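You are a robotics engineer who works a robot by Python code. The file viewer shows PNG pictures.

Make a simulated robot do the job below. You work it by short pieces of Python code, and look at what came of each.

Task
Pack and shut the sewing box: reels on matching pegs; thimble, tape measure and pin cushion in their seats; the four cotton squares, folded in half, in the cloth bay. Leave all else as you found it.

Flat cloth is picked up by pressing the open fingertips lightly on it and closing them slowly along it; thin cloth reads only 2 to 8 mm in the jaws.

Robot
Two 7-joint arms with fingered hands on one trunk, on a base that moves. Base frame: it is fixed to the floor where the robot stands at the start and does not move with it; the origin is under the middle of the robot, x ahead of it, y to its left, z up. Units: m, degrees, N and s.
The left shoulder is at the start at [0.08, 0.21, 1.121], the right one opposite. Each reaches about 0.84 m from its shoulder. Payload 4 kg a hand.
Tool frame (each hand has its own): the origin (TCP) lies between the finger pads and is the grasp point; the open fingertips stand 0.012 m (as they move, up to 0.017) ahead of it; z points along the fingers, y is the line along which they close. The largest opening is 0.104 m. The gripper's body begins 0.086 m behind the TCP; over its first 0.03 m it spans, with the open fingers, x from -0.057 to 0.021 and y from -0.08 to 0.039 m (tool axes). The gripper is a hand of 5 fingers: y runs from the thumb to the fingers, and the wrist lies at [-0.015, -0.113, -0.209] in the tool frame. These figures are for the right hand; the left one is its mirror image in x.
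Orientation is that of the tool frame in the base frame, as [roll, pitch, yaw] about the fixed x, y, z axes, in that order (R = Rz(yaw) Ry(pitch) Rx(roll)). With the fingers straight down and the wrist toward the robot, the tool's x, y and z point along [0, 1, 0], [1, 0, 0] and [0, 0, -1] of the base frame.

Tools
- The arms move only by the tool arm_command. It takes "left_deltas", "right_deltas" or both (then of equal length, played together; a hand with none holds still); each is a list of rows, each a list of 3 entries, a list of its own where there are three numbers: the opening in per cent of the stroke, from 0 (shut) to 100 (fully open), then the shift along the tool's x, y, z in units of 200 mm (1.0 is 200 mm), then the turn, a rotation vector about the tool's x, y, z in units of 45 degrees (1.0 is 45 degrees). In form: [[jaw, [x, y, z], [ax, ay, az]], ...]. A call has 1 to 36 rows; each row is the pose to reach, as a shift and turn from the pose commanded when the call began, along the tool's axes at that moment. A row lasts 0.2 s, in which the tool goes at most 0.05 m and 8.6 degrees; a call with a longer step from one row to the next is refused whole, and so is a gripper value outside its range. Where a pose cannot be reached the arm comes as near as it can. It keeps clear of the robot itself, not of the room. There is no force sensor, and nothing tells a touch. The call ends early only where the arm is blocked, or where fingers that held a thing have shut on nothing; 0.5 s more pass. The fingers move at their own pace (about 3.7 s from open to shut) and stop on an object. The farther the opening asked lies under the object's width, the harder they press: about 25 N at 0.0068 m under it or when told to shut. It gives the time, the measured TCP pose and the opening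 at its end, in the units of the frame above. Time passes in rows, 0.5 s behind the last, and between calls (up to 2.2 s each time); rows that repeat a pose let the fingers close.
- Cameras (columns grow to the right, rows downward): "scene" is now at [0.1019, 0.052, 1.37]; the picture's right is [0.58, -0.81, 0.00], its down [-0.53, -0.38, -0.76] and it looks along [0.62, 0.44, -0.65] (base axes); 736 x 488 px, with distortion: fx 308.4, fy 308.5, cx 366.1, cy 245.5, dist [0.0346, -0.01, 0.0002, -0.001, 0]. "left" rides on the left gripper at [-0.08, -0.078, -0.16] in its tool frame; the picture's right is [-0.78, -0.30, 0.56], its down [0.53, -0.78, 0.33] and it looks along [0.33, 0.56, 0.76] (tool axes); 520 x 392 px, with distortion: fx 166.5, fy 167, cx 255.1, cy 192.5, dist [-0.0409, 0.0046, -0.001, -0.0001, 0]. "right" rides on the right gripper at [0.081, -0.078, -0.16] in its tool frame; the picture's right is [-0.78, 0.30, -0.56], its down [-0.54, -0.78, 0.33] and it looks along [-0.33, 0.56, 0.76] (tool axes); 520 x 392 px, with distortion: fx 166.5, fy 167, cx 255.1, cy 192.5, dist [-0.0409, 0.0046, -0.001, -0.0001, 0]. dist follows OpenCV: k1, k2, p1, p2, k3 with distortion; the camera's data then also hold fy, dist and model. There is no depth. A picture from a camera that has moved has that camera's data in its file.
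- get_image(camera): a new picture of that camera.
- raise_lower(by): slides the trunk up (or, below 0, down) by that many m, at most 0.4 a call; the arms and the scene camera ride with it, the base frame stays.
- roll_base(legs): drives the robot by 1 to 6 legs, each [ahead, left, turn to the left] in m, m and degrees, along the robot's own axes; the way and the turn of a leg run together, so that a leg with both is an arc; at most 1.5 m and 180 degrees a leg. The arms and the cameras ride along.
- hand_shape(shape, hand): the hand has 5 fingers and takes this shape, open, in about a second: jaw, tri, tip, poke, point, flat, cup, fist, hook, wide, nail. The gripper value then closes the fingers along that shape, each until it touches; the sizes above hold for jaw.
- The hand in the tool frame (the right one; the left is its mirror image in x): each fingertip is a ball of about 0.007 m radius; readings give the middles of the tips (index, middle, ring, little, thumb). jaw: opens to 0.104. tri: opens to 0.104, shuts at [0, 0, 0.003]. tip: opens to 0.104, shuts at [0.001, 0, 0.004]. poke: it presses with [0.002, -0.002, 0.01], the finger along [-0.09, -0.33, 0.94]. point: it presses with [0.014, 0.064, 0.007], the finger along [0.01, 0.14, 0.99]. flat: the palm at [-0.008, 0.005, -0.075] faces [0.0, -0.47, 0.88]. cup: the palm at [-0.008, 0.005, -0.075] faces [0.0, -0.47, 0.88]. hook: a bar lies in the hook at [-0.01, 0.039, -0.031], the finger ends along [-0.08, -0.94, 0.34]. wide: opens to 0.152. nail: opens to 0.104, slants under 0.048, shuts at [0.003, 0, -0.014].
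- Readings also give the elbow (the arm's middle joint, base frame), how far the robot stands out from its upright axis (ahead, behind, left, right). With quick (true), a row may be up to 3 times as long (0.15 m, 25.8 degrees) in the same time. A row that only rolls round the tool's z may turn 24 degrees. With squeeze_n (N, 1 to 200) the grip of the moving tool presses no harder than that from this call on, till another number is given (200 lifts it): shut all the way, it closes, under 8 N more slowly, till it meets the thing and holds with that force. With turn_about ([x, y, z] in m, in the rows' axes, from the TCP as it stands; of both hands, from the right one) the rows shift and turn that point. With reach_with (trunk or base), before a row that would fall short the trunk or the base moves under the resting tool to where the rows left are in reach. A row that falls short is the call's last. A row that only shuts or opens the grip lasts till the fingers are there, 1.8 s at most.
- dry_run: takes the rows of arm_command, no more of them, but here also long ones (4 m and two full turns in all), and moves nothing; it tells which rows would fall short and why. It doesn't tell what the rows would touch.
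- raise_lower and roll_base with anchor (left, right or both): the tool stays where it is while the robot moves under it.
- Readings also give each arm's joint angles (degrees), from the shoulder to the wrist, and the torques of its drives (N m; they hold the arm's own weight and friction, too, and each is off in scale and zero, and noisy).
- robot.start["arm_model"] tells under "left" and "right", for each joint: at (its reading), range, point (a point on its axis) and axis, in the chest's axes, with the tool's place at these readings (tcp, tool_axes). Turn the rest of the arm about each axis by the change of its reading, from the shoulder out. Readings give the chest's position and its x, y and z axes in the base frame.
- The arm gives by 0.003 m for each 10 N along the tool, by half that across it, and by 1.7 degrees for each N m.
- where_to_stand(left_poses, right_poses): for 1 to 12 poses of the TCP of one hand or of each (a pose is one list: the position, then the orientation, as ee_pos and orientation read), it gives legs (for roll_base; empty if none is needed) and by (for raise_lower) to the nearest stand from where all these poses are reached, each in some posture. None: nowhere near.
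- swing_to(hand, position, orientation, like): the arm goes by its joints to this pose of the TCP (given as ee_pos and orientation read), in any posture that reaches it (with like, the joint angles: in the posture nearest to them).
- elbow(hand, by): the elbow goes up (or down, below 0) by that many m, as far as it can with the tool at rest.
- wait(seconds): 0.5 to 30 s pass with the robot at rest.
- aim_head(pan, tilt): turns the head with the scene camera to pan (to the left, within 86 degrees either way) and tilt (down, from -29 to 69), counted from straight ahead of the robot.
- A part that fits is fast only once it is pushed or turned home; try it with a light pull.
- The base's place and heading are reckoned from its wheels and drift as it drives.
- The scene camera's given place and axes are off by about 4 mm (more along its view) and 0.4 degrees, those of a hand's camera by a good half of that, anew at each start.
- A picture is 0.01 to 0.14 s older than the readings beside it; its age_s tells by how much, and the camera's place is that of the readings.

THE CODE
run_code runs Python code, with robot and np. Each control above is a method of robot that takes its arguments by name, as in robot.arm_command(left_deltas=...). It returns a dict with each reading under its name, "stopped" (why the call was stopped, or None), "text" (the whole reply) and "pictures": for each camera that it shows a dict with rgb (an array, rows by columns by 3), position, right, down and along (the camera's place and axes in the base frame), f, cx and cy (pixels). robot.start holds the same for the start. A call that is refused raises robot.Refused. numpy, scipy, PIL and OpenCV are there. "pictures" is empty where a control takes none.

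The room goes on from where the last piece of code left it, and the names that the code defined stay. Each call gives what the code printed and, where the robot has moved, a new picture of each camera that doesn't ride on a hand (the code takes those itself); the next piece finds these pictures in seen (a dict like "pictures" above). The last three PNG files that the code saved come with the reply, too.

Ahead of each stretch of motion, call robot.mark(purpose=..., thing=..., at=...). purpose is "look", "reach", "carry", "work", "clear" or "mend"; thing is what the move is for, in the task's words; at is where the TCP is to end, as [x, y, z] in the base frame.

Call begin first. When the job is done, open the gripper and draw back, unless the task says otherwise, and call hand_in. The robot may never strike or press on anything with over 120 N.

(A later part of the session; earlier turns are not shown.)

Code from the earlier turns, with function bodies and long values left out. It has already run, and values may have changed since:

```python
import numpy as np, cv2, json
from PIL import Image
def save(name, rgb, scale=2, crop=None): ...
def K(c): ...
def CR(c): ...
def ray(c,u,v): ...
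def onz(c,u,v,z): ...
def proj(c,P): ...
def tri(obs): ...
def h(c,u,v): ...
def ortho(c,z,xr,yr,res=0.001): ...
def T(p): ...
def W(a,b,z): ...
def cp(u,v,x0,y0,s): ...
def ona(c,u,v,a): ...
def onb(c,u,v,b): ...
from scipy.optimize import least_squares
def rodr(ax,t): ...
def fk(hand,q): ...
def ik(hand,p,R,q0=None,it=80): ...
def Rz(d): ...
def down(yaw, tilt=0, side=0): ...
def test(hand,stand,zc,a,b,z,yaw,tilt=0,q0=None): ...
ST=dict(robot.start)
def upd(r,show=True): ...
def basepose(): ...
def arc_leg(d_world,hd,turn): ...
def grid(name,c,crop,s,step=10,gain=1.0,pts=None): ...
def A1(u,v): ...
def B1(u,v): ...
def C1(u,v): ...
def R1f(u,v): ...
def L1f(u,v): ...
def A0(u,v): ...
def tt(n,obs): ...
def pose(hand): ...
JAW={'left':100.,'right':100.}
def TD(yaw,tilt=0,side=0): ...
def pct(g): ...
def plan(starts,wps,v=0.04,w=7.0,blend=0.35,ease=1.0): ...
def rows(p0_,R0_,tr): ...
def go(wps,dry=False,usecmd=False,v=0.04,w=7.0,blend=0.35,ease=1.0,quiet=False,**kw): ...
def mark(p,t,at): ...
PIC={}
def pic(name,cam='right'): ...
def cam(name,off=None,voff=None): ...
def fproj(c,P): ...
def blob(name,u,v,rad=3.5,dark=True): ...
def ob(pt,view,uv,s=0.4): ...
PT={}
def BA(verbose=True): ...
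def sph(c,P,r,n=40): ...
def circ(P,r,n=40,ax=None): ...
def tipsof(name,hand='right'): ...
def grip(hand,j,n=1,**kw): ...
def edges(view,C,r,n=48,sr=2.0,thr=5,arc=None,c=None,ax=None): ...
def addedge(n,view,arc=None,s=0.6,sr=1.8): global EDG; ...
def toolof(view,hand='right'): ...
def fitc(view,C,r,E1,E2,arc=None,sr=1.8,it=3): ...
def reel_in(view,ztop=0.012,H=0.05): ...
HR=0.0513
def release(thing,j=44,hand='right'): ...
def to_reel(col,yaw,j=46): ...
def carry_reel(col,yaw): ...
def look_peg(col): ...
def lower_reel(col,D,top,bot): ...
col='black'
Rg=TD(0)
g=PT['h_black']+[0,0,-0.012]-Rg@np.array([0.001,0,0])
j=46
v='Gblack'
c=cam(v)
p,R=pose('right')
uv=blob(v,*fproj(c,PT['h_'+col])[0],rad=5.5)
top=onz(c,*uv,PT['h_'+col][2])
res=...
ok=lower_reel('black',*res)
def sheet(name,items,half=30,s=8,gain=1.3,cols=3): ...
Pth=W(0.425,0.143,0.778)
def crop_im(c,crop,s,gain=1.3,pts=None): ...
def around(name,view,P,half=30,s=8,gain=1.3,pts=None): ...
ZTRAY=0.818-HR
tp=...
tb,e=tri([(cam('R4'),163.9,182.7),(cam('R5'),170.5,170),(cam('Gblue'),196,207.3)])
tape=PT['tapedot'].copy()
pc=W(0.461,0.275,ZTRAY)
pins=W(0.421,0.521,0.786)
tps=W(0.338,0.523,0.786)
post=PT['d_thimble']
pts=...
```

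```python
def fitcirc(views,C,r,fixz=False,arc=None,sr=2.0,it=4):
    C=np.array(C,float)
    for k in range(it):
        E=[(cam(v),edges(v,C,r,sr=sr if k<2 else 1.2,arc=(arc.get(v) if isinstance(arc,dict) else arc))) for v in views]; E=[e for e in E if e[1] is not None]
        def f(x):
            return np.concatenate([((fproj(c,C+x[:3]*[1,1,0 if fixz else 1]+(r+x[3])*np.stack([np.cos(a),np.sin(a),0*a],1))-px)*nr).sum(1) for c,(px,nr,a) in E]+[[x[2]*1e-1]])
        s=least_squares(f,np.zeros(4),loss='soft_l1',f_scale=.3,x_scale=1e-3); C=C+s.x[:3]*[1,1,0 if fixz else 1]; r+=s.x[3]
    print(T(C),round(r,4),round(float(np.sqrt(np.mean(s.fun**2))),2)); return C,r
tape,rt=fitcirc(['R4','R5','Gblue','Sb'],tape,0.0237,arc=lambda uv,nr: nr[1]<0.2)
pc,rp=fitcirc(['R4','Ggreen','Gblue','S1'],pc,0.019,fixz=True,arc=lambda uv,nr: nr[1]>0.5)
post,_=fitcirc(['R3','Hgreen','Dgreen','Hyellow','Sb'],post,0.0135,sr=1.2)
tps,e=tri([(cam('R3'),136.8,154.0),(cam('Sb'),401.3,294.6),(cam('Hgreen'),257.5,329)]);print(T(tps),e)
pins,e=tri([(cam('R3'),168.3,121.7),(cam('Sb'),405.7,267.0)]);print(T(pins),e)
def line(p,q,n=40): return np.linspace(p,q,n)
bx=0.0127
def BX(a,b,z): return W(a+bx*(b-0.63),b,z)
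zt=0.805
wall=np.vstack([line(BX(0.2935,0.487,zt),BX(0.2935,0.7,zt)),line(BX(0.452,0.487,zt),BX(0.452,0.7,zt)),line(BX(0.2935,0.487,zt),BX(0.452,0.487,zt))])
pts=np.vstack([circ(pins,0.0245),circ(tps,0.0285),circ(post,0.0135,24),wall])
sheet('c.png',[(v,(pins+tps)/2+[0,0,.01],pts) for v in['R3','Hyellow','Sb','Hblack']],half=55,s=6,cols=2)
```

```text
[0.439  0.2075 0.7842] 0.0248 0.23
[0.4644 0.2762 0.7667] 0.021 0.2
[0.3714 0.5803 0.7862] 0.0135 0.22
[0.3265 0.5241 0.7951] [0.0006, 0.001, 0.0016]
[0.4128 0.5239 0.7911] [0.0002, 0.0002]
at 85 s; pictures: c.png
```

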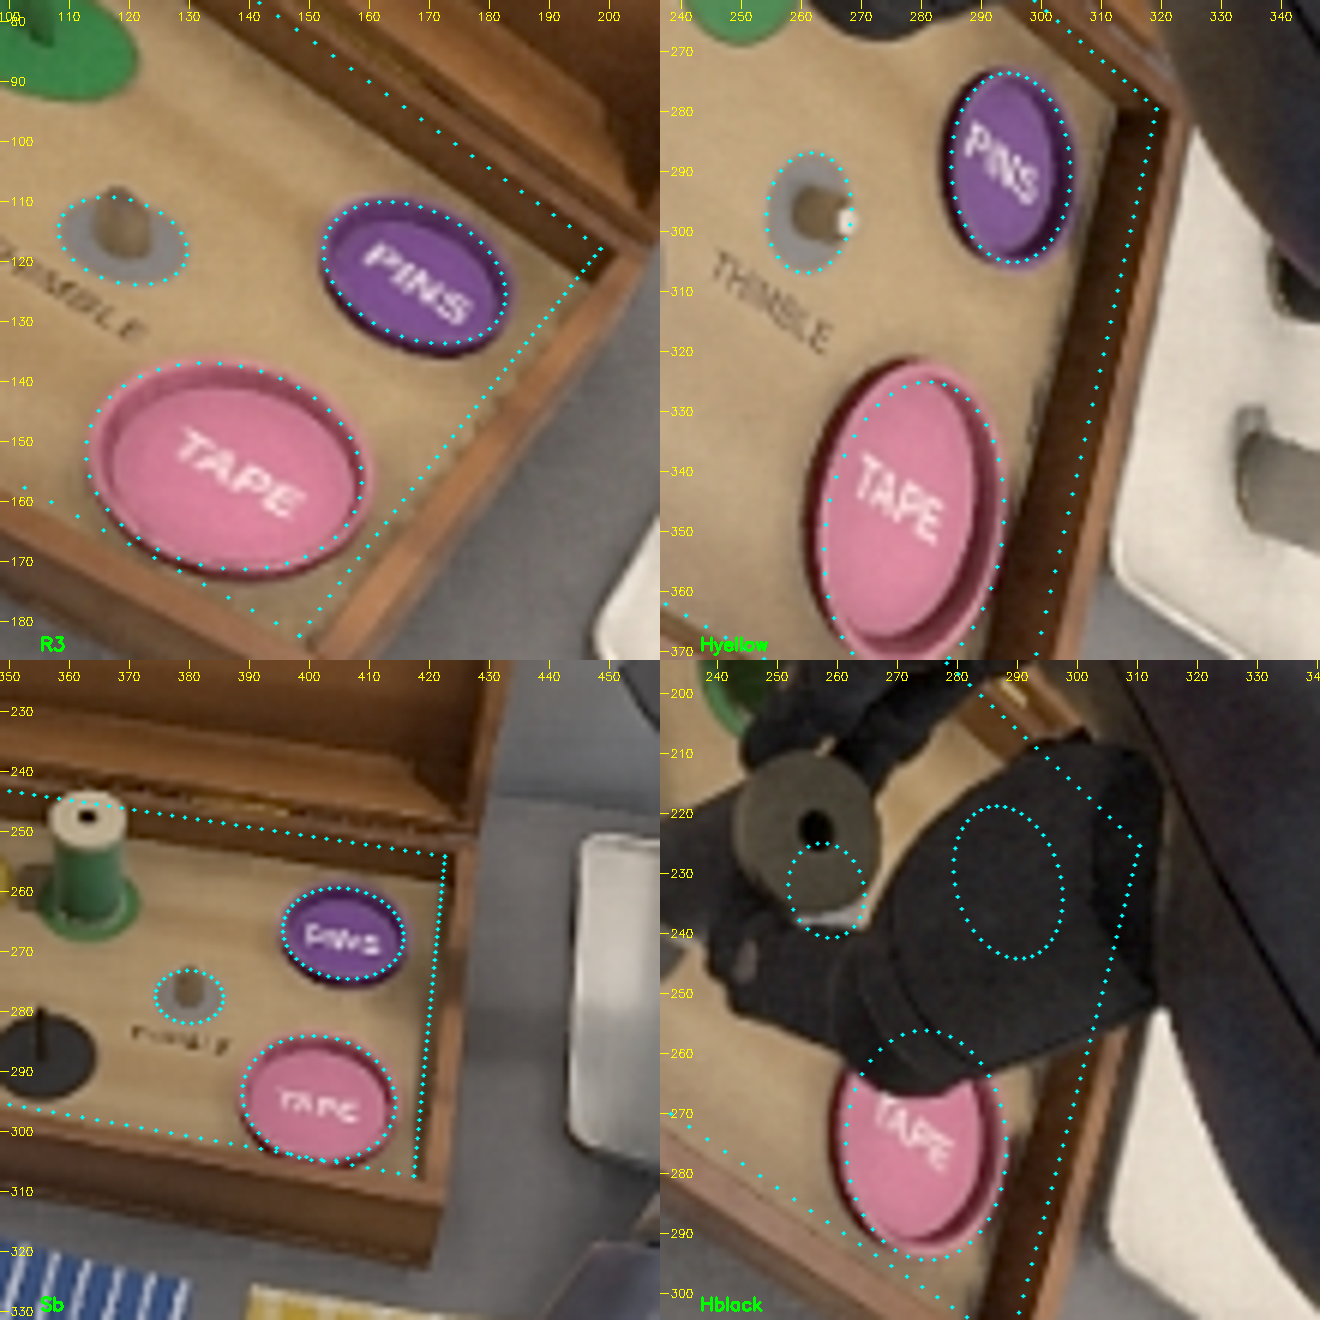

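```python
def fitcyl(views,C,r,h,arc=None,it=4,fixh=False,sr=2.0):
    C=np.array(C,float)
    for k in range(it):
        E=[]
        for v in views:
            c=cam(v);tc=c['position']-C;az=np.arctan2(tc[1],tc[0])
            for top in(0,1):
                e=edges(v,C+[0,0,h*top],r,n=64,sr=sr if k<2 else 1.0,arc=(arc or {}).get(v))
                if e is None: continue
                m=(np.cos(e[2]-az)<-0.3) if top else (np.cos(e[2]-az)>0.3)
                if m.any(): E.append((c,top,e[0][m],e[1][m],e[2][m]))
        def f(x): return np.concatenate([((fproj(c,C+[x[0],x[1],(h+x[2]*(not fixh))*top]+(r+x[3])*np.stack([np.cos(a),np.sin(a),0*a],1))-px)*nr).sum(1) for c,top,px,nr,a in E]+[[x[2]]])
        s=least_squares(f,np.zeros(4),loss='soft_l1',f_scale=.3,x_scale=1e-3); C[:2]+=s.x[:2];h+=s.x[2]*(not fixh);r+=s.x[3]
    print(T(C),'r',round(r,4),'h',round(h,4),round(float(np.sqrt(np.mean(s.fun**2))),2)); return C,r,h
ZF=0.7862
tps,rts,hts=fitcyl(['R3','Hyellow','Hgreen','Hwhite','R7'],W(0.329,0.5245,ZF),0.030,0.006)
pins,rps,hps=fitcyl(['R3','Hyellow','Sb','R7'],W(0.4125,0.5235,ZF),0.026,0.006)
tape0,rt,ht=fitcyl(['R4','R5','Gblue','Sb'],W(0.439,0.2075,ZTRAY),0.0245,0.018)
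for n,obs in dict(inFR=[('R3',149.8,185),('Sb',417.7,309)],inBR=[('R3',202.5,118),('Hyellow',321,279.5),('Sb',424,253)],outFR=[('R3',155.5,188.5),('Sb',422.5,312.2)],outFRb=[('R3',150.8,200.5),('Sb',420.2,322.6)]).items():
    p,e=tri([(cam(v),u,w_) for v,u,w_ in obs]);print(n,T(p),e)
pts=np.vstack([circ(pins,rps),circ(tps,rts),circ(pins+[0,0,hps],rps-.003),circ(tps+[0,0,hts],rts-.003)])
sheet('c.png',[(v,(pins+tps)/2+[0,0,.01],pts) for v in['R3','Hyellow']],half=55,s=7,cols=2)
pts=np.vstack([circ(pc,0.021),circ(pc+[0,0,.015],0.021),circ(tape0,rt),circ(tape0+[0,0,ht],rt)])
sheet('b.png',[(v,pc+[0,0,.02],np.vstack([pts,sph(cam(v),pc+[0,0,0.021],0.0205)])) for v in['R4','Ggreen','S1']],half=36,s=7)
```

```text
[0.3288 0.524  0.7862] r 0.0274 h 0.0067 0.34
[0.4128 0.5233 0.7862] r 0.0258 h 0.0045 0.21
[0.4391 0.2076 0.7667] r 0.024 h 0.0186 0.28
inFR [0.2924 0.4853 0.798 ] [0.0007, 0.0007]
inBR [0.4538 0.4828 0.8061] [0.0017, 0.0012, 0.0013]
outFR [0.2931 0.4758 0.7904] [0.0014, 0.0014]
outFRb [0.283  0.4757 0.763 ] [0.0, 0.0]
at 85 s; pictures: c.png, b.png
```

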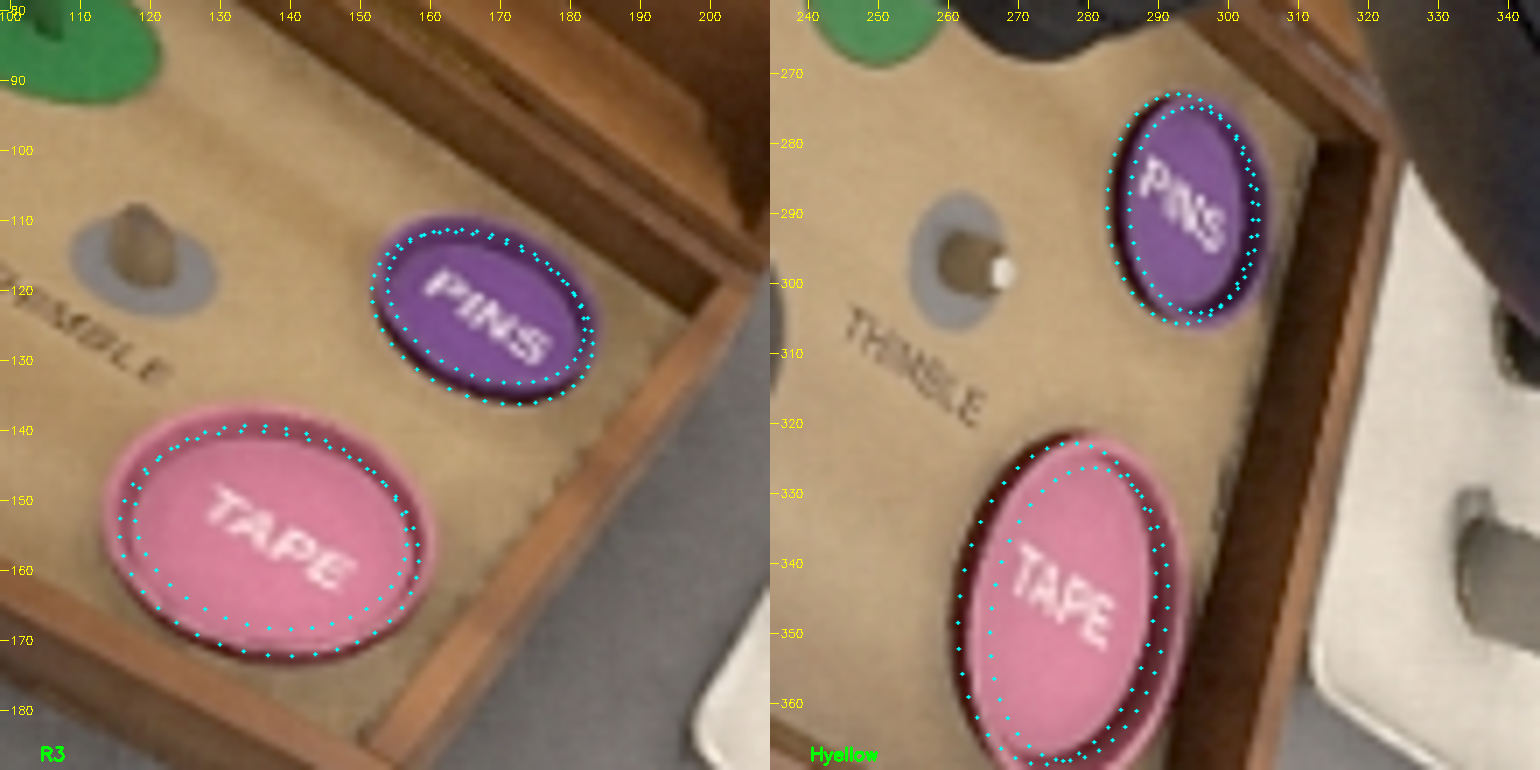

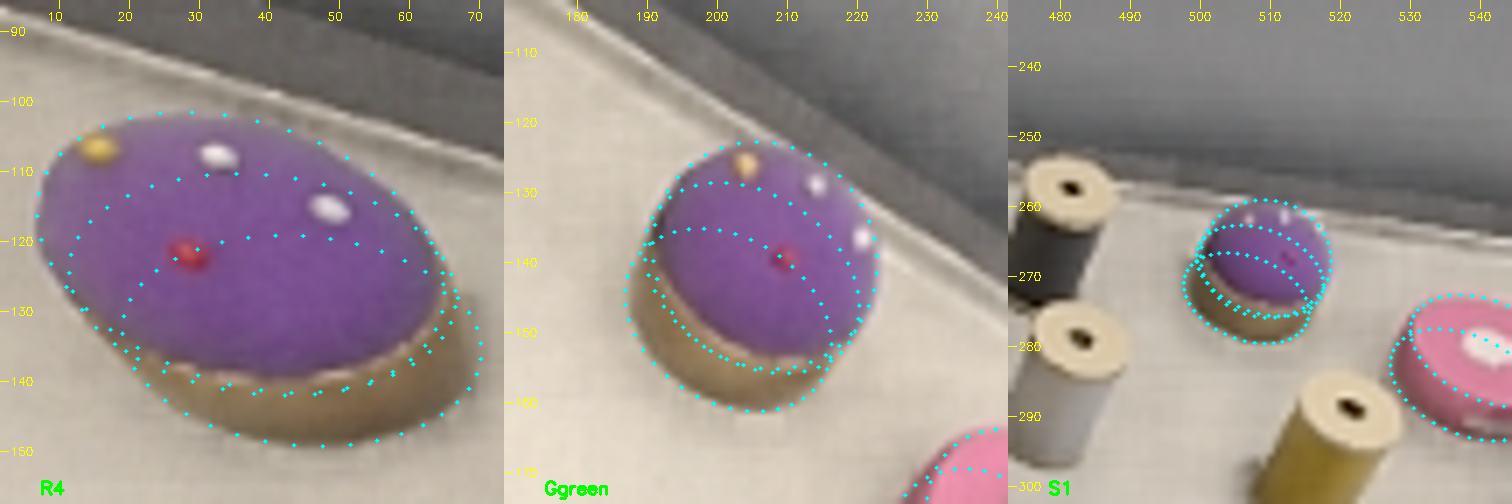

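```python
tps=W(0.3297,0.5243,ZF); pins=W(0.4127,0.5233,ZF)
PT['thimble']=W(0.4279,0.1409,ZTRAY)
release('black reel',44)
p,R=pose('right');Rg=TD(-10);g=PT['thimble']+[0,0,0.015]-Rg@np.array([0.001,0.0005,0]);j=33
mark('reach','thimble',g)
go([dict(right=(p+[0,0,0.035],None,44),v=0.02),dict(right=(W(0.345,0.57,0.87),None,j)),dict(right=(W(0.42,0.19,0.845),Rg,j),v=0.045),dict(right=(g+[0,0,0.035],Rg,j),v=0.03),dict(right=(g,Rg,j),v=0.015)])
pic('Gth');pic('Sth','scene');c=cam('Gth');tp=tipsof('Gth')
pts=np.vstack([sph(c,tp[i],0.007,20) for i in(0,1,4)]+[circ(PT['thimble'],0.01,24),circ(PT['thimble']+[0,0,0.0195],0.0068,24)])
grid('a.png',c,(215,185,285,260),13,gain=1.3,pts=fproj(c,pts))
print(ST['right_fingertips'],[T(t) for t in tp])
```

```text
gap 0.0461 [[0.0093, 0.0294, 0.0034], [-0.0082, 0.0303, 0.0036], [-0.0248, -0.007, -0.0569], [-0.0359, -0.0085, -0.0635], [0.0001, -0.0311, 0.0029]] t 86.6
right 18 rows; at [0.4253 0.1397 0.7813] err mm [-1.9 -0.3 -0.4] deg [0.1 0.2 0.1] gap 0.0353 elbow [0.14 0.38 0.9 ] chest z 1.1203
[[0.0093, 0.0236, 0.0035], [-0.008, 0.0251, 0.0037], [-0.025, -0.007, -0.0558], [-0.0355, -0.0084, -0.0622], [-0.0001, -0.0257, 0.0036]] [array([0.4502, 0.1447, 0.7778]), array([0.4486, 0.1274, 0.7775]), array([0.4141, 0.1161, 0.837 ]), array([0.4109, 0.106 , 0.8434]), array([0.4   , 0.1441, 0.7777])]
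at 91 s; pictures: scene, a.png
```

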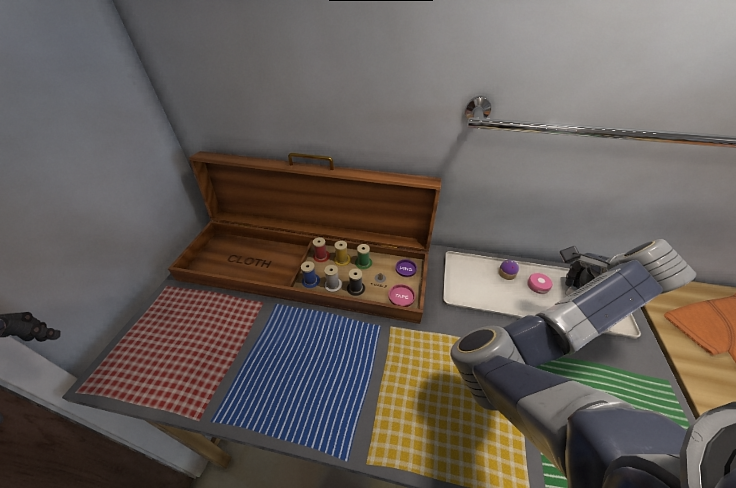

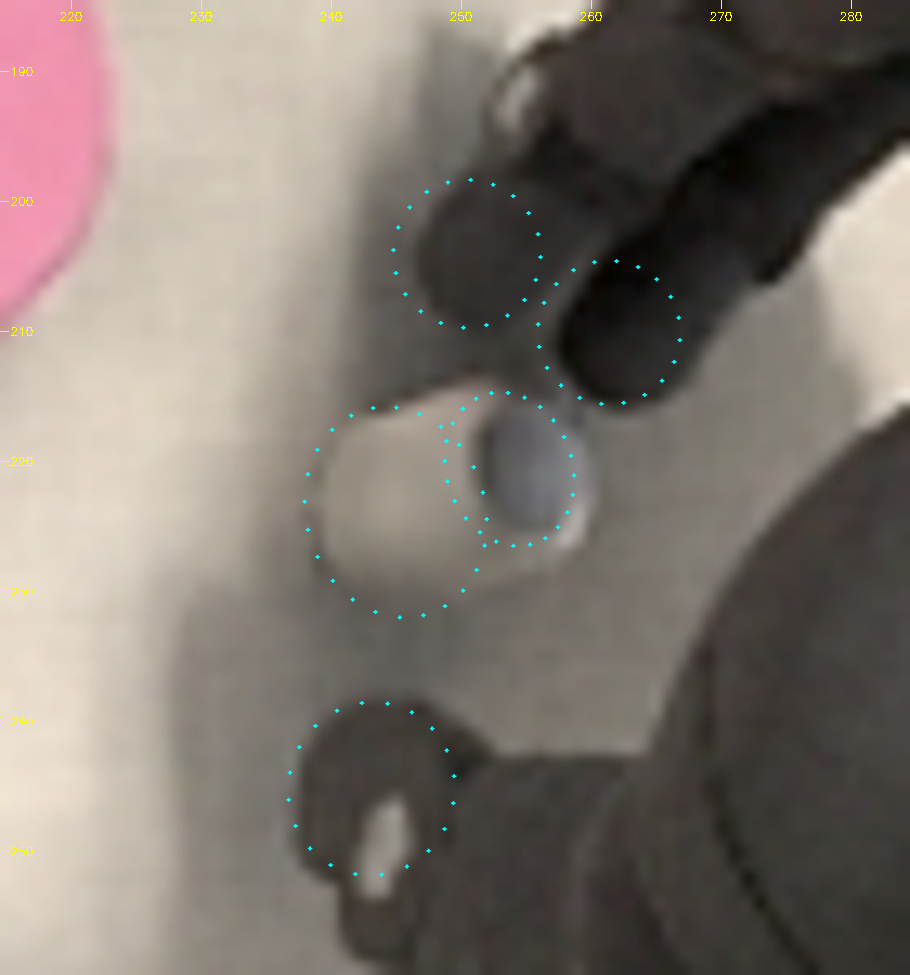

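```python
sh=[0.0003/0.2,0.0022/0.2,0]
r=upd(robot.arm_command(right_deltas=[[28,sh,[0,0,0]],[0,sh,[0,0,0]]],squeeze_n=8)); JAW['right']=0
print(ST['right_finger_gap'],ST['right_fingertips'])
pic('Gth2');c=cam('Gth2');tp=tipsof('Gth2')
pts=np.vstack([sph(c,tp[i],0.007,20) for i in(0,1,4)]+[circ(PT['thimble'],0.01,24),circ(PT['thimble']+[0,0,0.0195],0.0068,24)])
grid('a.png',c,(215,185,285,260),13,gain=1.6,pts=fproj(c,pts))
p,R=pose('right');print(R.T@(PT['thimble']-p))
```

```text
0.0079 [[0.0096, 0.0085, 0.0048], [-0.0076, 0.0104, 0.004], [-0.0256, -0.0067, -0.0614], [-0.0365, -0.0076, -0.0668], [-0.0012, -0.0154, 0.0035]]
[ 0.0009 -0.      0.0147]
at 93 s; pictures: scene, a.png
```

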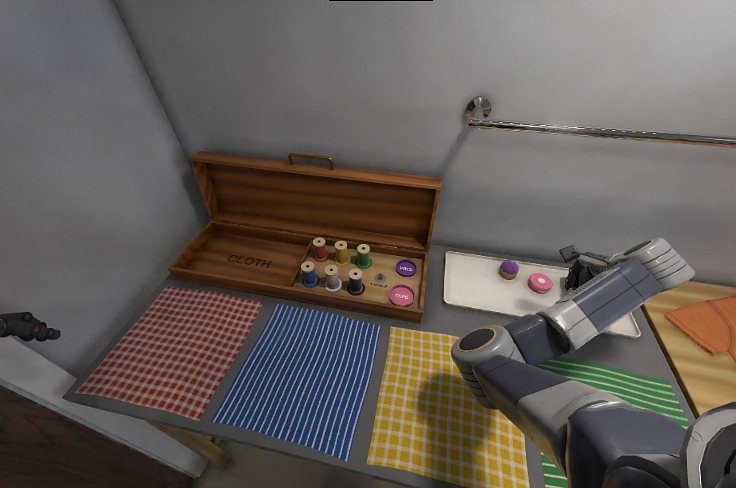

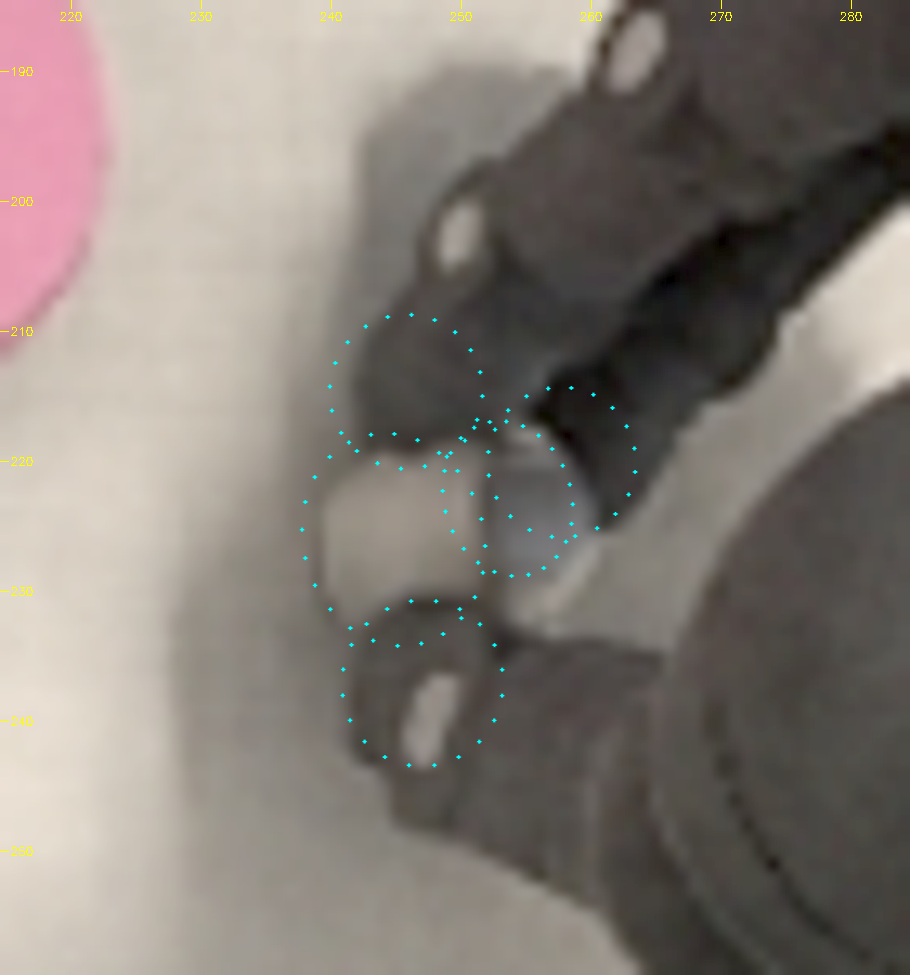

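```python
p,R=pose('right');Rp=TD(0);hov=post+[0,0,0.0147+0.028]-Rp@np.array([-0.0003,-0.001,0])
mark('carry','thimble',hov-[0,0,0.028])
go([dict(right=(p+[0,0,0.045],None,0),v=0.02),dict(right=(W(0.41,0.20,0.845),None,0),v=0.035),dict(right=(W(0.375,0.46,0.848),Rp,0)),dict(right=(W(0.372,0.565,0.842),Rp,0),v=0.035),dict(right=(hov,Rp,0),v=0.015)])
pic('Hth');c=cam('Hth');tp=tipsof('Hth');p,R=pose('right')
tb=p+R@np.array([-0.0003,-0.001,0.0147])
pts=np.vstack([circ(tb,0.01,24),circ(tb+[0,0,0.0195],0.0068,24),circ(post,0.0135,30),post+[0,0,0.017]])
grid('a.png',c,(210,195,280,255),15,gain=1.6,pts=fproj(c,pts))
print(ST['right_fingertips'],T(post)-T(tb))
```

```text
right 17 rows; at [0.3723 0.5805 0.8272] err mm [-0.1 -0.1 -1.7] deg [-0.1 -0.2  0.3] gap 0.0097 elbow [-0.    0.51  0.9 ] chest z 1.1204
[[0.0092, 0.0098, 0.0045], [-0.0073, 0.0108, 0.0026], [-0.0249, -0.0047, -0.0647], [-0.0365, -0.0061, -0.07], [0.0003, -0.0155, 0.0028]] [ 0.0001  0.0002 -0.0263]
at 98 s; pictures: scene, a.png
```

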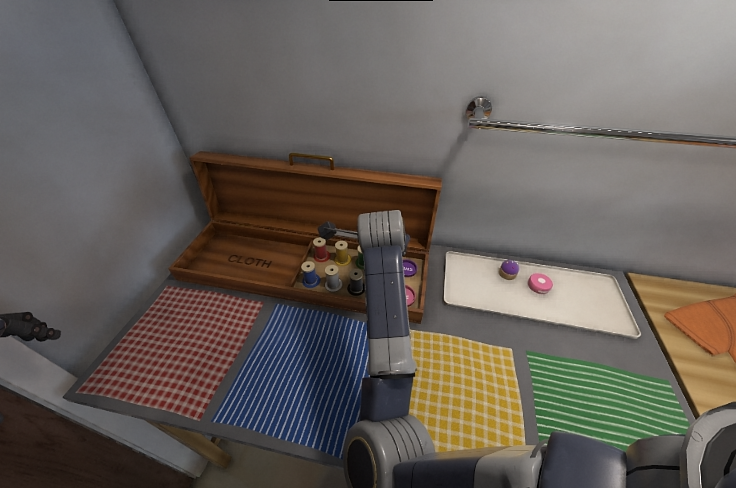

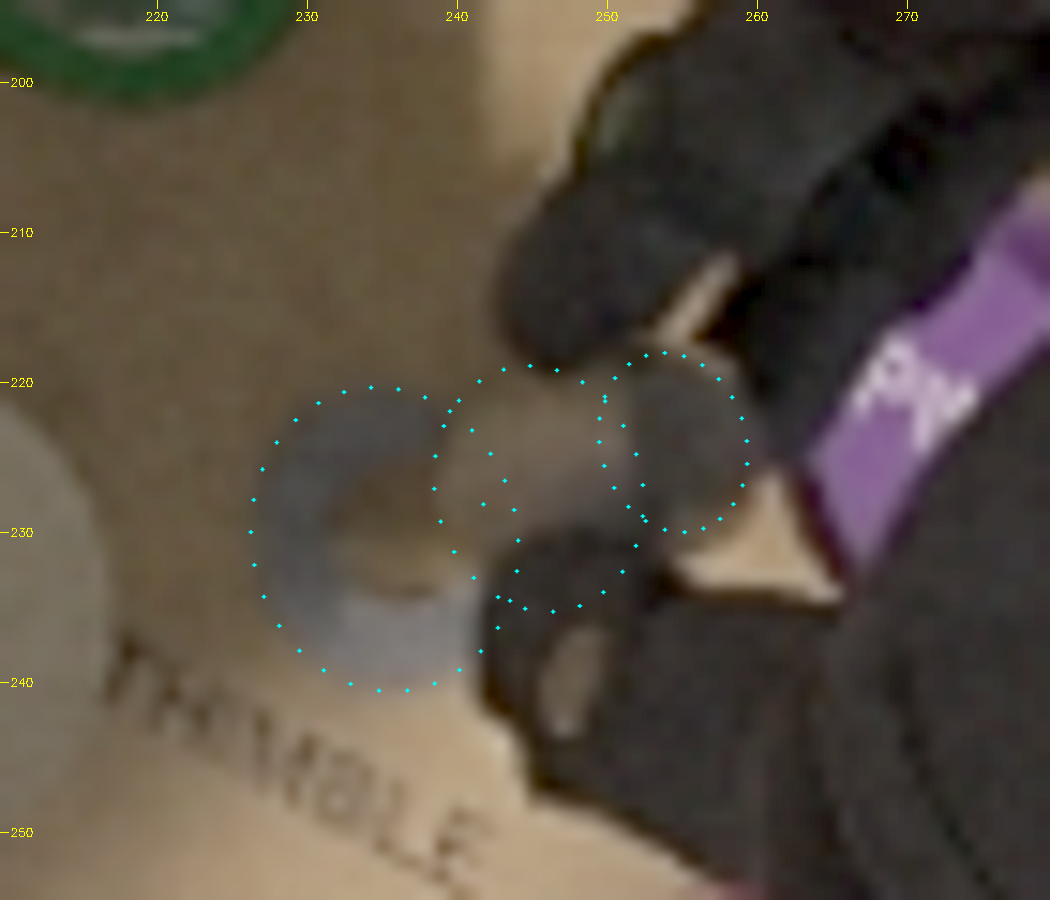

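```python
p,R=pose('right');tgt=p+(post-tb)+[0,0,0.0008]+R@np.array([0.0004,0,0])
go([dict(right=(tgt,None,0))],v=0.007)
pic('Dth');c=cam('Dth');p,R=pose('right')
tb=p+R@np.array([-0.0003,-0.001,0.0147])
pts=np.vstack([circ(tb,0.01,24),circ(tb+[0,0,0.0195],0.0068,24),circ(post,0.0135,30)])
grid('a.png',c,(210,195,280,255),15,gain=1.6,pts=fproj(c,pts))
print(ST['right_fingertips'],T(post)-T(tb))
```

```text
right 5 rows; at [0.3726 0.5809 0.8015] err mm [ 0.1 -0.1 -0.2] deg [0. 0. 0.] gap 0.0104 elbow [-0.01  0.5   0.88] chest z 1.1204
[[0.0092, 0.0084, 0.0042], [-0.0088, 0.0111, 0.0047], [-0.0249, -0.0047, -0.0647], [-0.0365, -0.0061, -0.07], [-0.0006, -0.0143, 0.0028]] [-0.0001 -0.0003 -0.0006]
at 99 s; pictures: scene, a.png
```

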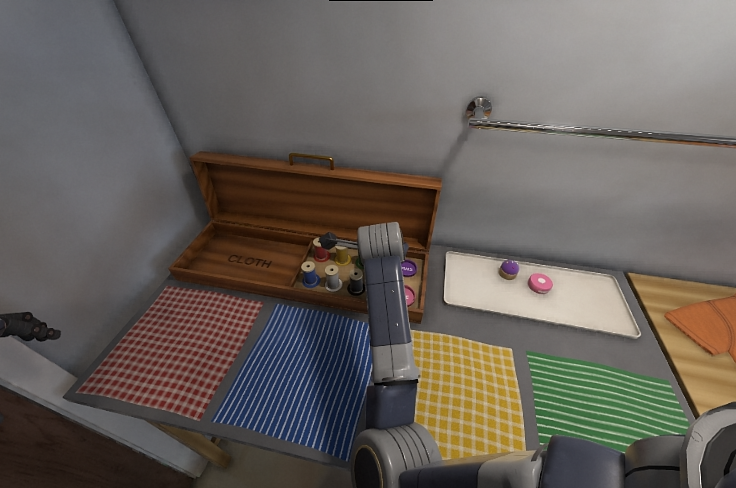

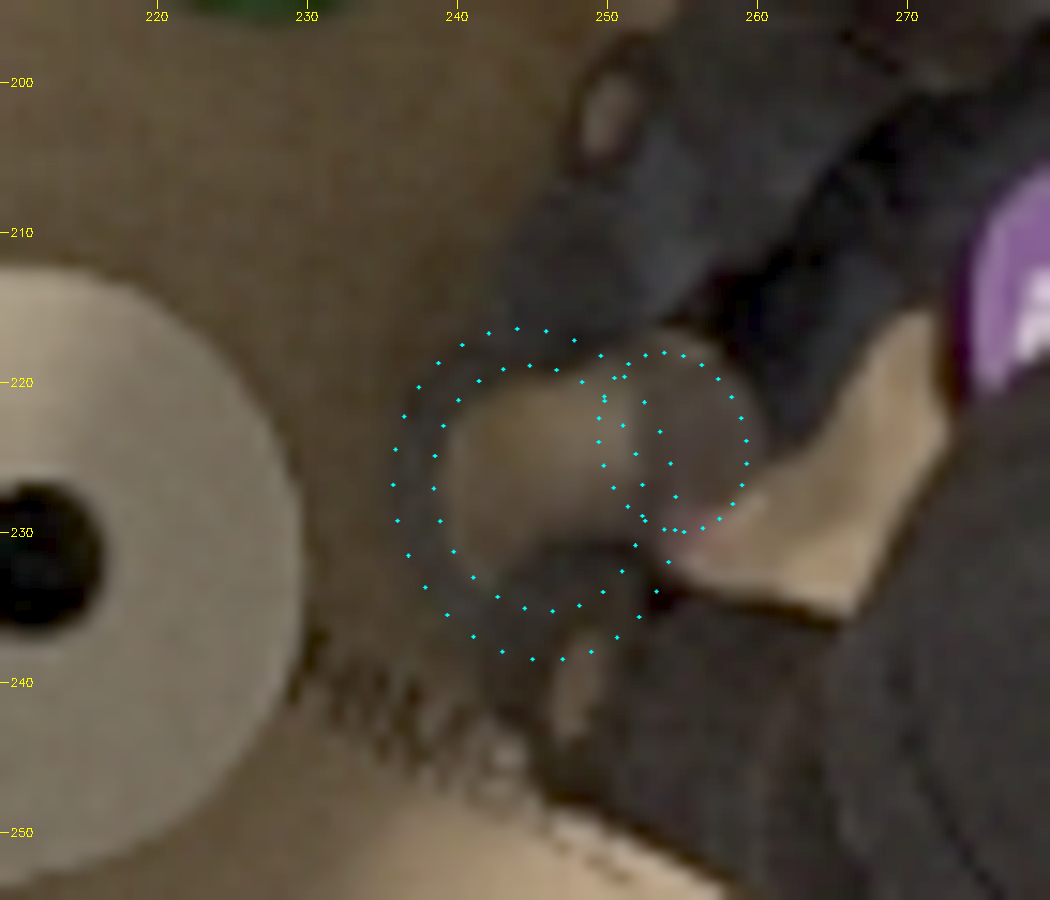

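```python
release('thimble',27)
p,R=pose('right');Rg=TD(10);g=tape0+[0,0,0.0168]-Rg@np.array([0.0005,-0.001,0]);j=62
mark('reach','tape measure',g)
go([dict(right=(p+[0,0,0.035],None,27),v=0.02),dict(right=(W(0.375,0.53,0.85),None,j),v=0.03),dict(right=(W(0.385,0.42,0.85),None,j)),dict(right=(W(0.432,0.235,0.84),Rg,j)),dict(right=(g+[0,0,0.033],Rg,j),v=0.025),dict(right=(g,Rg,j),v=0.015)])
pic('Gta');pic('Sta','scene');c=cam('Gta');tp=tipsof('Gta')
pts=np.vstack([sph(c,tp[i],0.007,20) for i in(0,1,4)]+[circ(tape0,rt),circ(tape0+[0,0,ht],rt)])
grid('a.png',c,(205,175,295,275),10,gain=1.3,pts=fproj(c,pts))
grid('b.png',PIC['Sta'],(290,225,430,320),8,gain=1.3)
p,R=pose('right');print(ST['right_fingertips'],R.T@(tape0-p))
```

```text
gap 0.027 [[0.0088, 0.0207, 0.0059], [-0.0091, 0.0215, 0.0041], [-0.0239, -0.0071, -0.0573], [-0.0374, -0.0081, -0.0643], [-0.0004, -0.0219, 0.0034]] t 100.6
right 16 rows; at [0.4428 0.2081 0.7834] err mm [ 2.6  0.8 -0.1] deg [ 0.1 -0.  -0.4] gap 0.0641 elbow [0.14 0.39 0.9 ] chest z 1.1208
[[0.0087, 0.0392, 0.0038], [-0.0085, 0.0391, 0.0043], [-0.0247, -0.0073, -0.056], [-0.0372, -0.0094, -0.0623], [0.0007, -0.0403, 0.0031]] [ 0.0002 -0.0037  0.0167]
at 105 s; pictures: scene, a.png, b.png
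```

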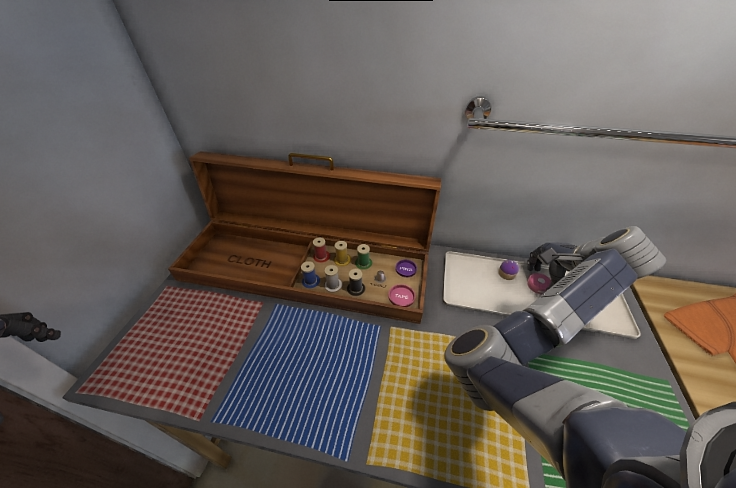

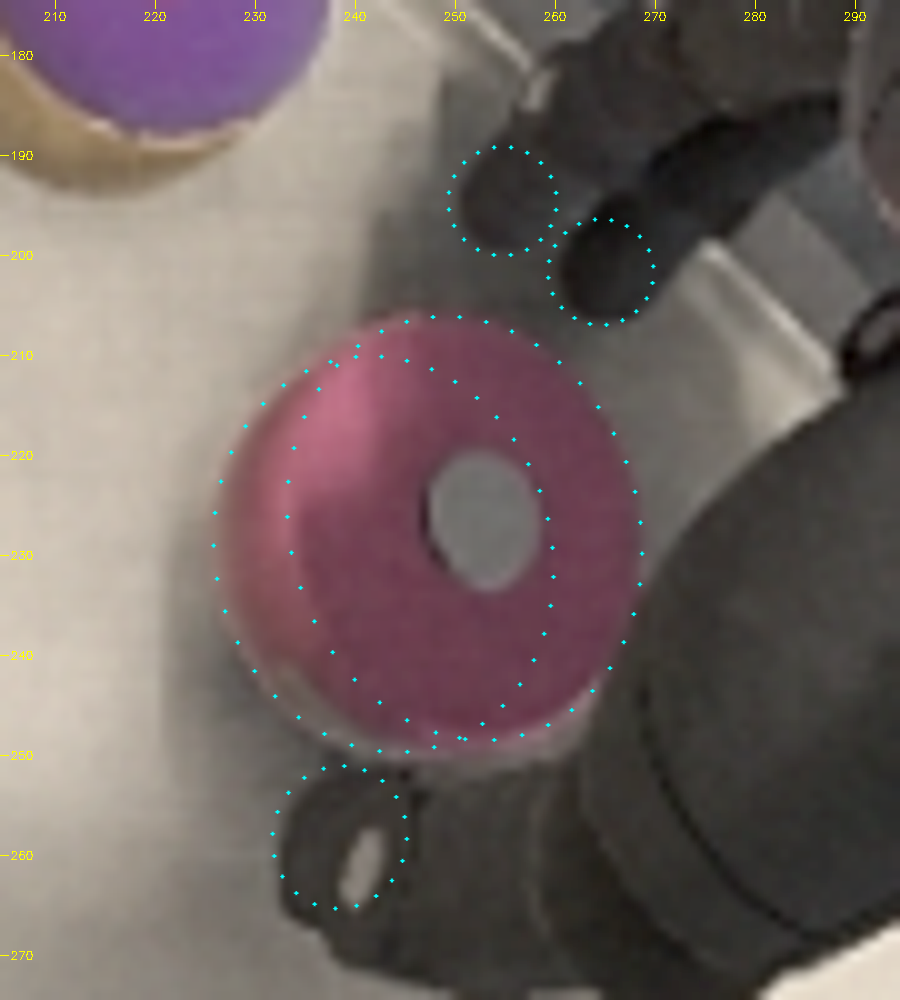

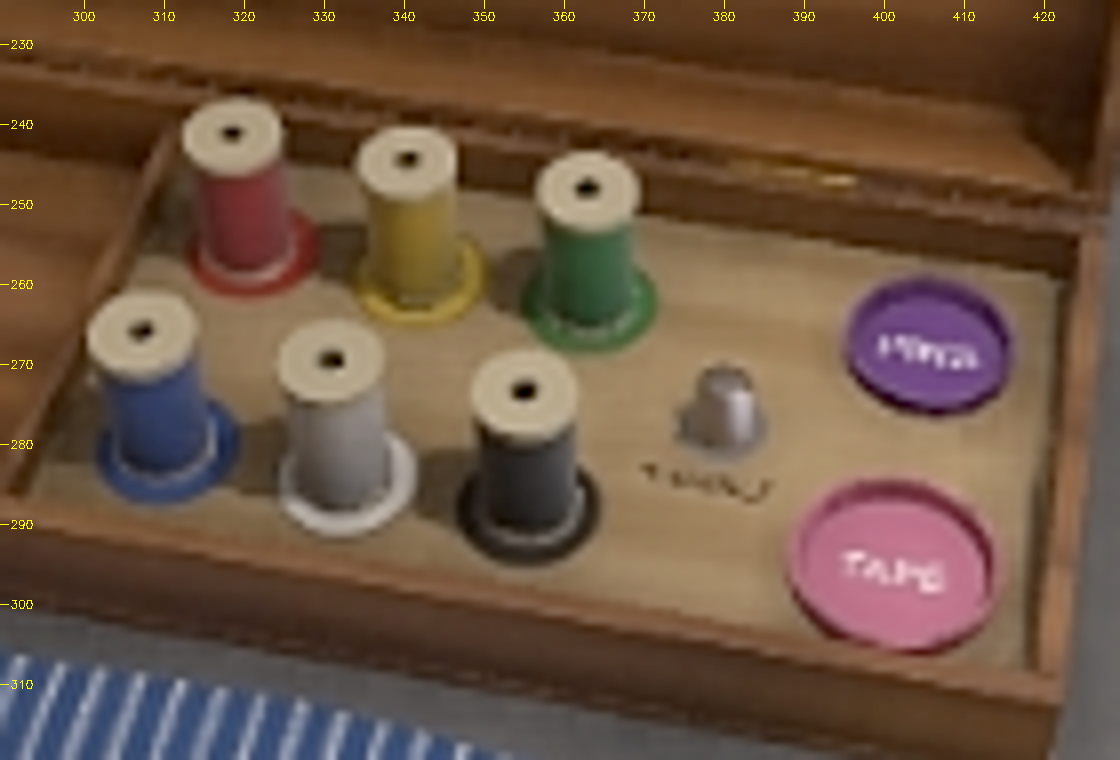

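```python
sh=[0,-0.0018/0.2,0]
r=upd(robot.arm_command(right_deltas=[[57,sh,[0,0,0]],[0,sh,[0,0,0]]],squeeze_n=10)); JAW['right']=0
print(ST['right_finger_gap'],ST['right_fingertips'])
if 0.035<ST['right_finger_gap']<0.052:
    p,R=pose('right');off=R.T@(tape0-p);print(off);Rp=TD(38);hov=tps+[0,0,0.028]-Rp@off
    mark('carry','tape measure',hov-[0,0,0.028])
    go([dict(right=(p+[0,0,0.035],None,0),v=0.02),dict(right=(W(0.42,0.245,0.85),None,0),v=0.035),dict(right=(W(0.345,0.45,0.85),TD(34),0)),dict(right=(W(0.333,0.515,0.843),Rp,0),v=0.03),dict(right=(hov,Rp,0),v=0.015)])
    pic('Hta');c=cam('Hta');p,R=pose('right');tb=p+R@off
    pts=np.vstack([circ(tb,rt),circ(tb+[0,0,ht],rt),circ(tps,0.0297),circ(tb+[0,0,0.0202],0.0075,16)])
    grid('a.png',c,(200,185,290,275),11,gain=1.6,pts=fproj(c,pts))
    print(ST['right_fingertips'],T(tps)-T(tb))
```

```text
0.0407 [[0.0083, 0.0259, 0.0036], [-0.009, 0.0268, 0.0036], [-0.0249, -0.0077, -0.06], [-0.0359, -0.0075, -0.0655], [-0.0003, -0.0297, 0.0025]]
[ 0.0001 -0.0014  0.0169]
right 13 rows; at [0.3308 0.5256 0.8306] err mm [-0.1  0.5 -0.5] deg [-0.1 -0.   0.1] gap 0.0403 elbow [0.   0.47 0.87] chest z 1.1207
[[0.0084, 0.025, 0.0036], [-0.009, 0.0268, 0.0036], [-0.0254, -0.0036, -0.0659], [-0.037, -0.0048, -0.0709], [-0.0003, -0.0297, 0.0025]] [ 0.0001 -0.0006 -0.0275]
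at 110 s; pictures: scene, a.png
```

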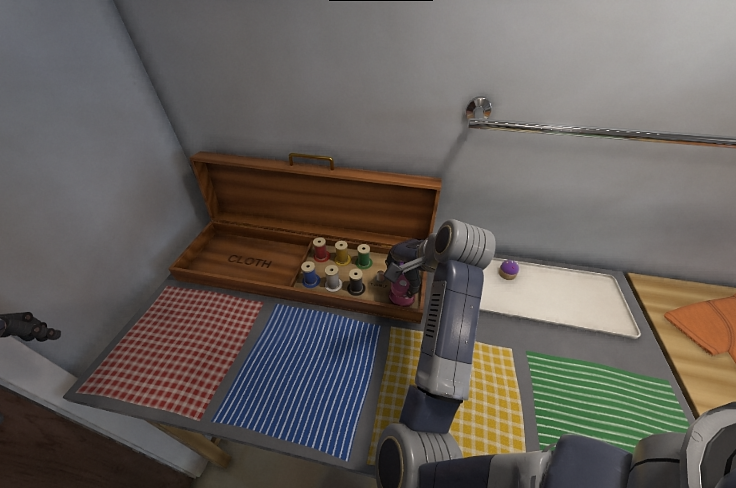

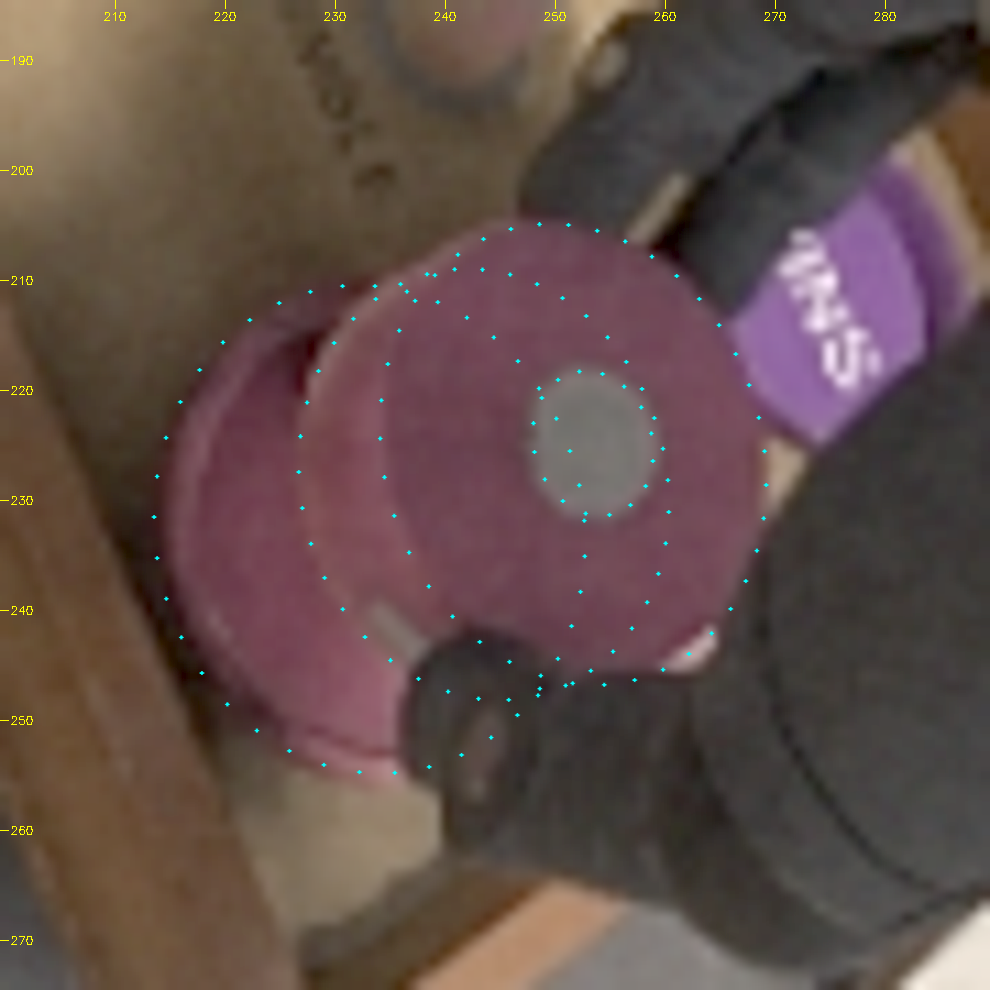

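```python
p,R=pose('right');tgt=p+(tps-tb)+[0,0,0.001]+R@np.array([-0.0003,-0.0005,0])
go([dict(right=(tgt,None,0))],v=0.008)
pic('Dta');c=cam('Dta');p,R=pose('right');tb=p+R@off
pts=np.vstack([circ(tb,rt),circ(tb+[0,0,ht],rt),circ(tps,0.0297),circ(tb+[0,0,0.0202],0.0075,16)])
grid('a.png',c,(200,185,290,275),11,gain=1.8,pts=fproj(c,pts))
print(ST['right_fingertips'],T(tps)-T(tb))
# tray rim, wall, lid for the next path
pic('Sx','scene'); grid('b.png',PIC['Sx'],(380,150,660,350),5)
print(T(onz(cam('Sb'),*cp(1320,232,350,230,5),0.775)),T(onz(cam('Sb'),*cp(490,108,350,230,5),0.775)))
print('wall foot',T(onz(cam('R4'),243,153,0.761)),T(onz(cam('R3'),216,115,0.761)))
```

```text
right 5 rows; at [0.3309 0.5248 0.8041] err mm [ 0.3  0.3 -0. ] deg [-0.1  0.1  0. ] gap 0.0403 elbow [-0.01  0.46  0.86] chest z 1.1207
[[0.0084, 0.025, 0.0036], [-0.009, 0.0268, 0.0036], [-0.0254, -0.0036, -0.0659], [-0.037, -0.0048, -0.0709], [-0.0003, -0.0297, 0.0025]] [-0.0001  0.0002 -0.001 ]
[0.4968 0.0312 0.775 ] [0.5034 0.4217 0.775 ]
wall foot [ 0.5325 -0.0038  0.761 ] [0.5372 0.4686 0.761 ]
at 111 s; pictures: scene, a.png, b.png
```

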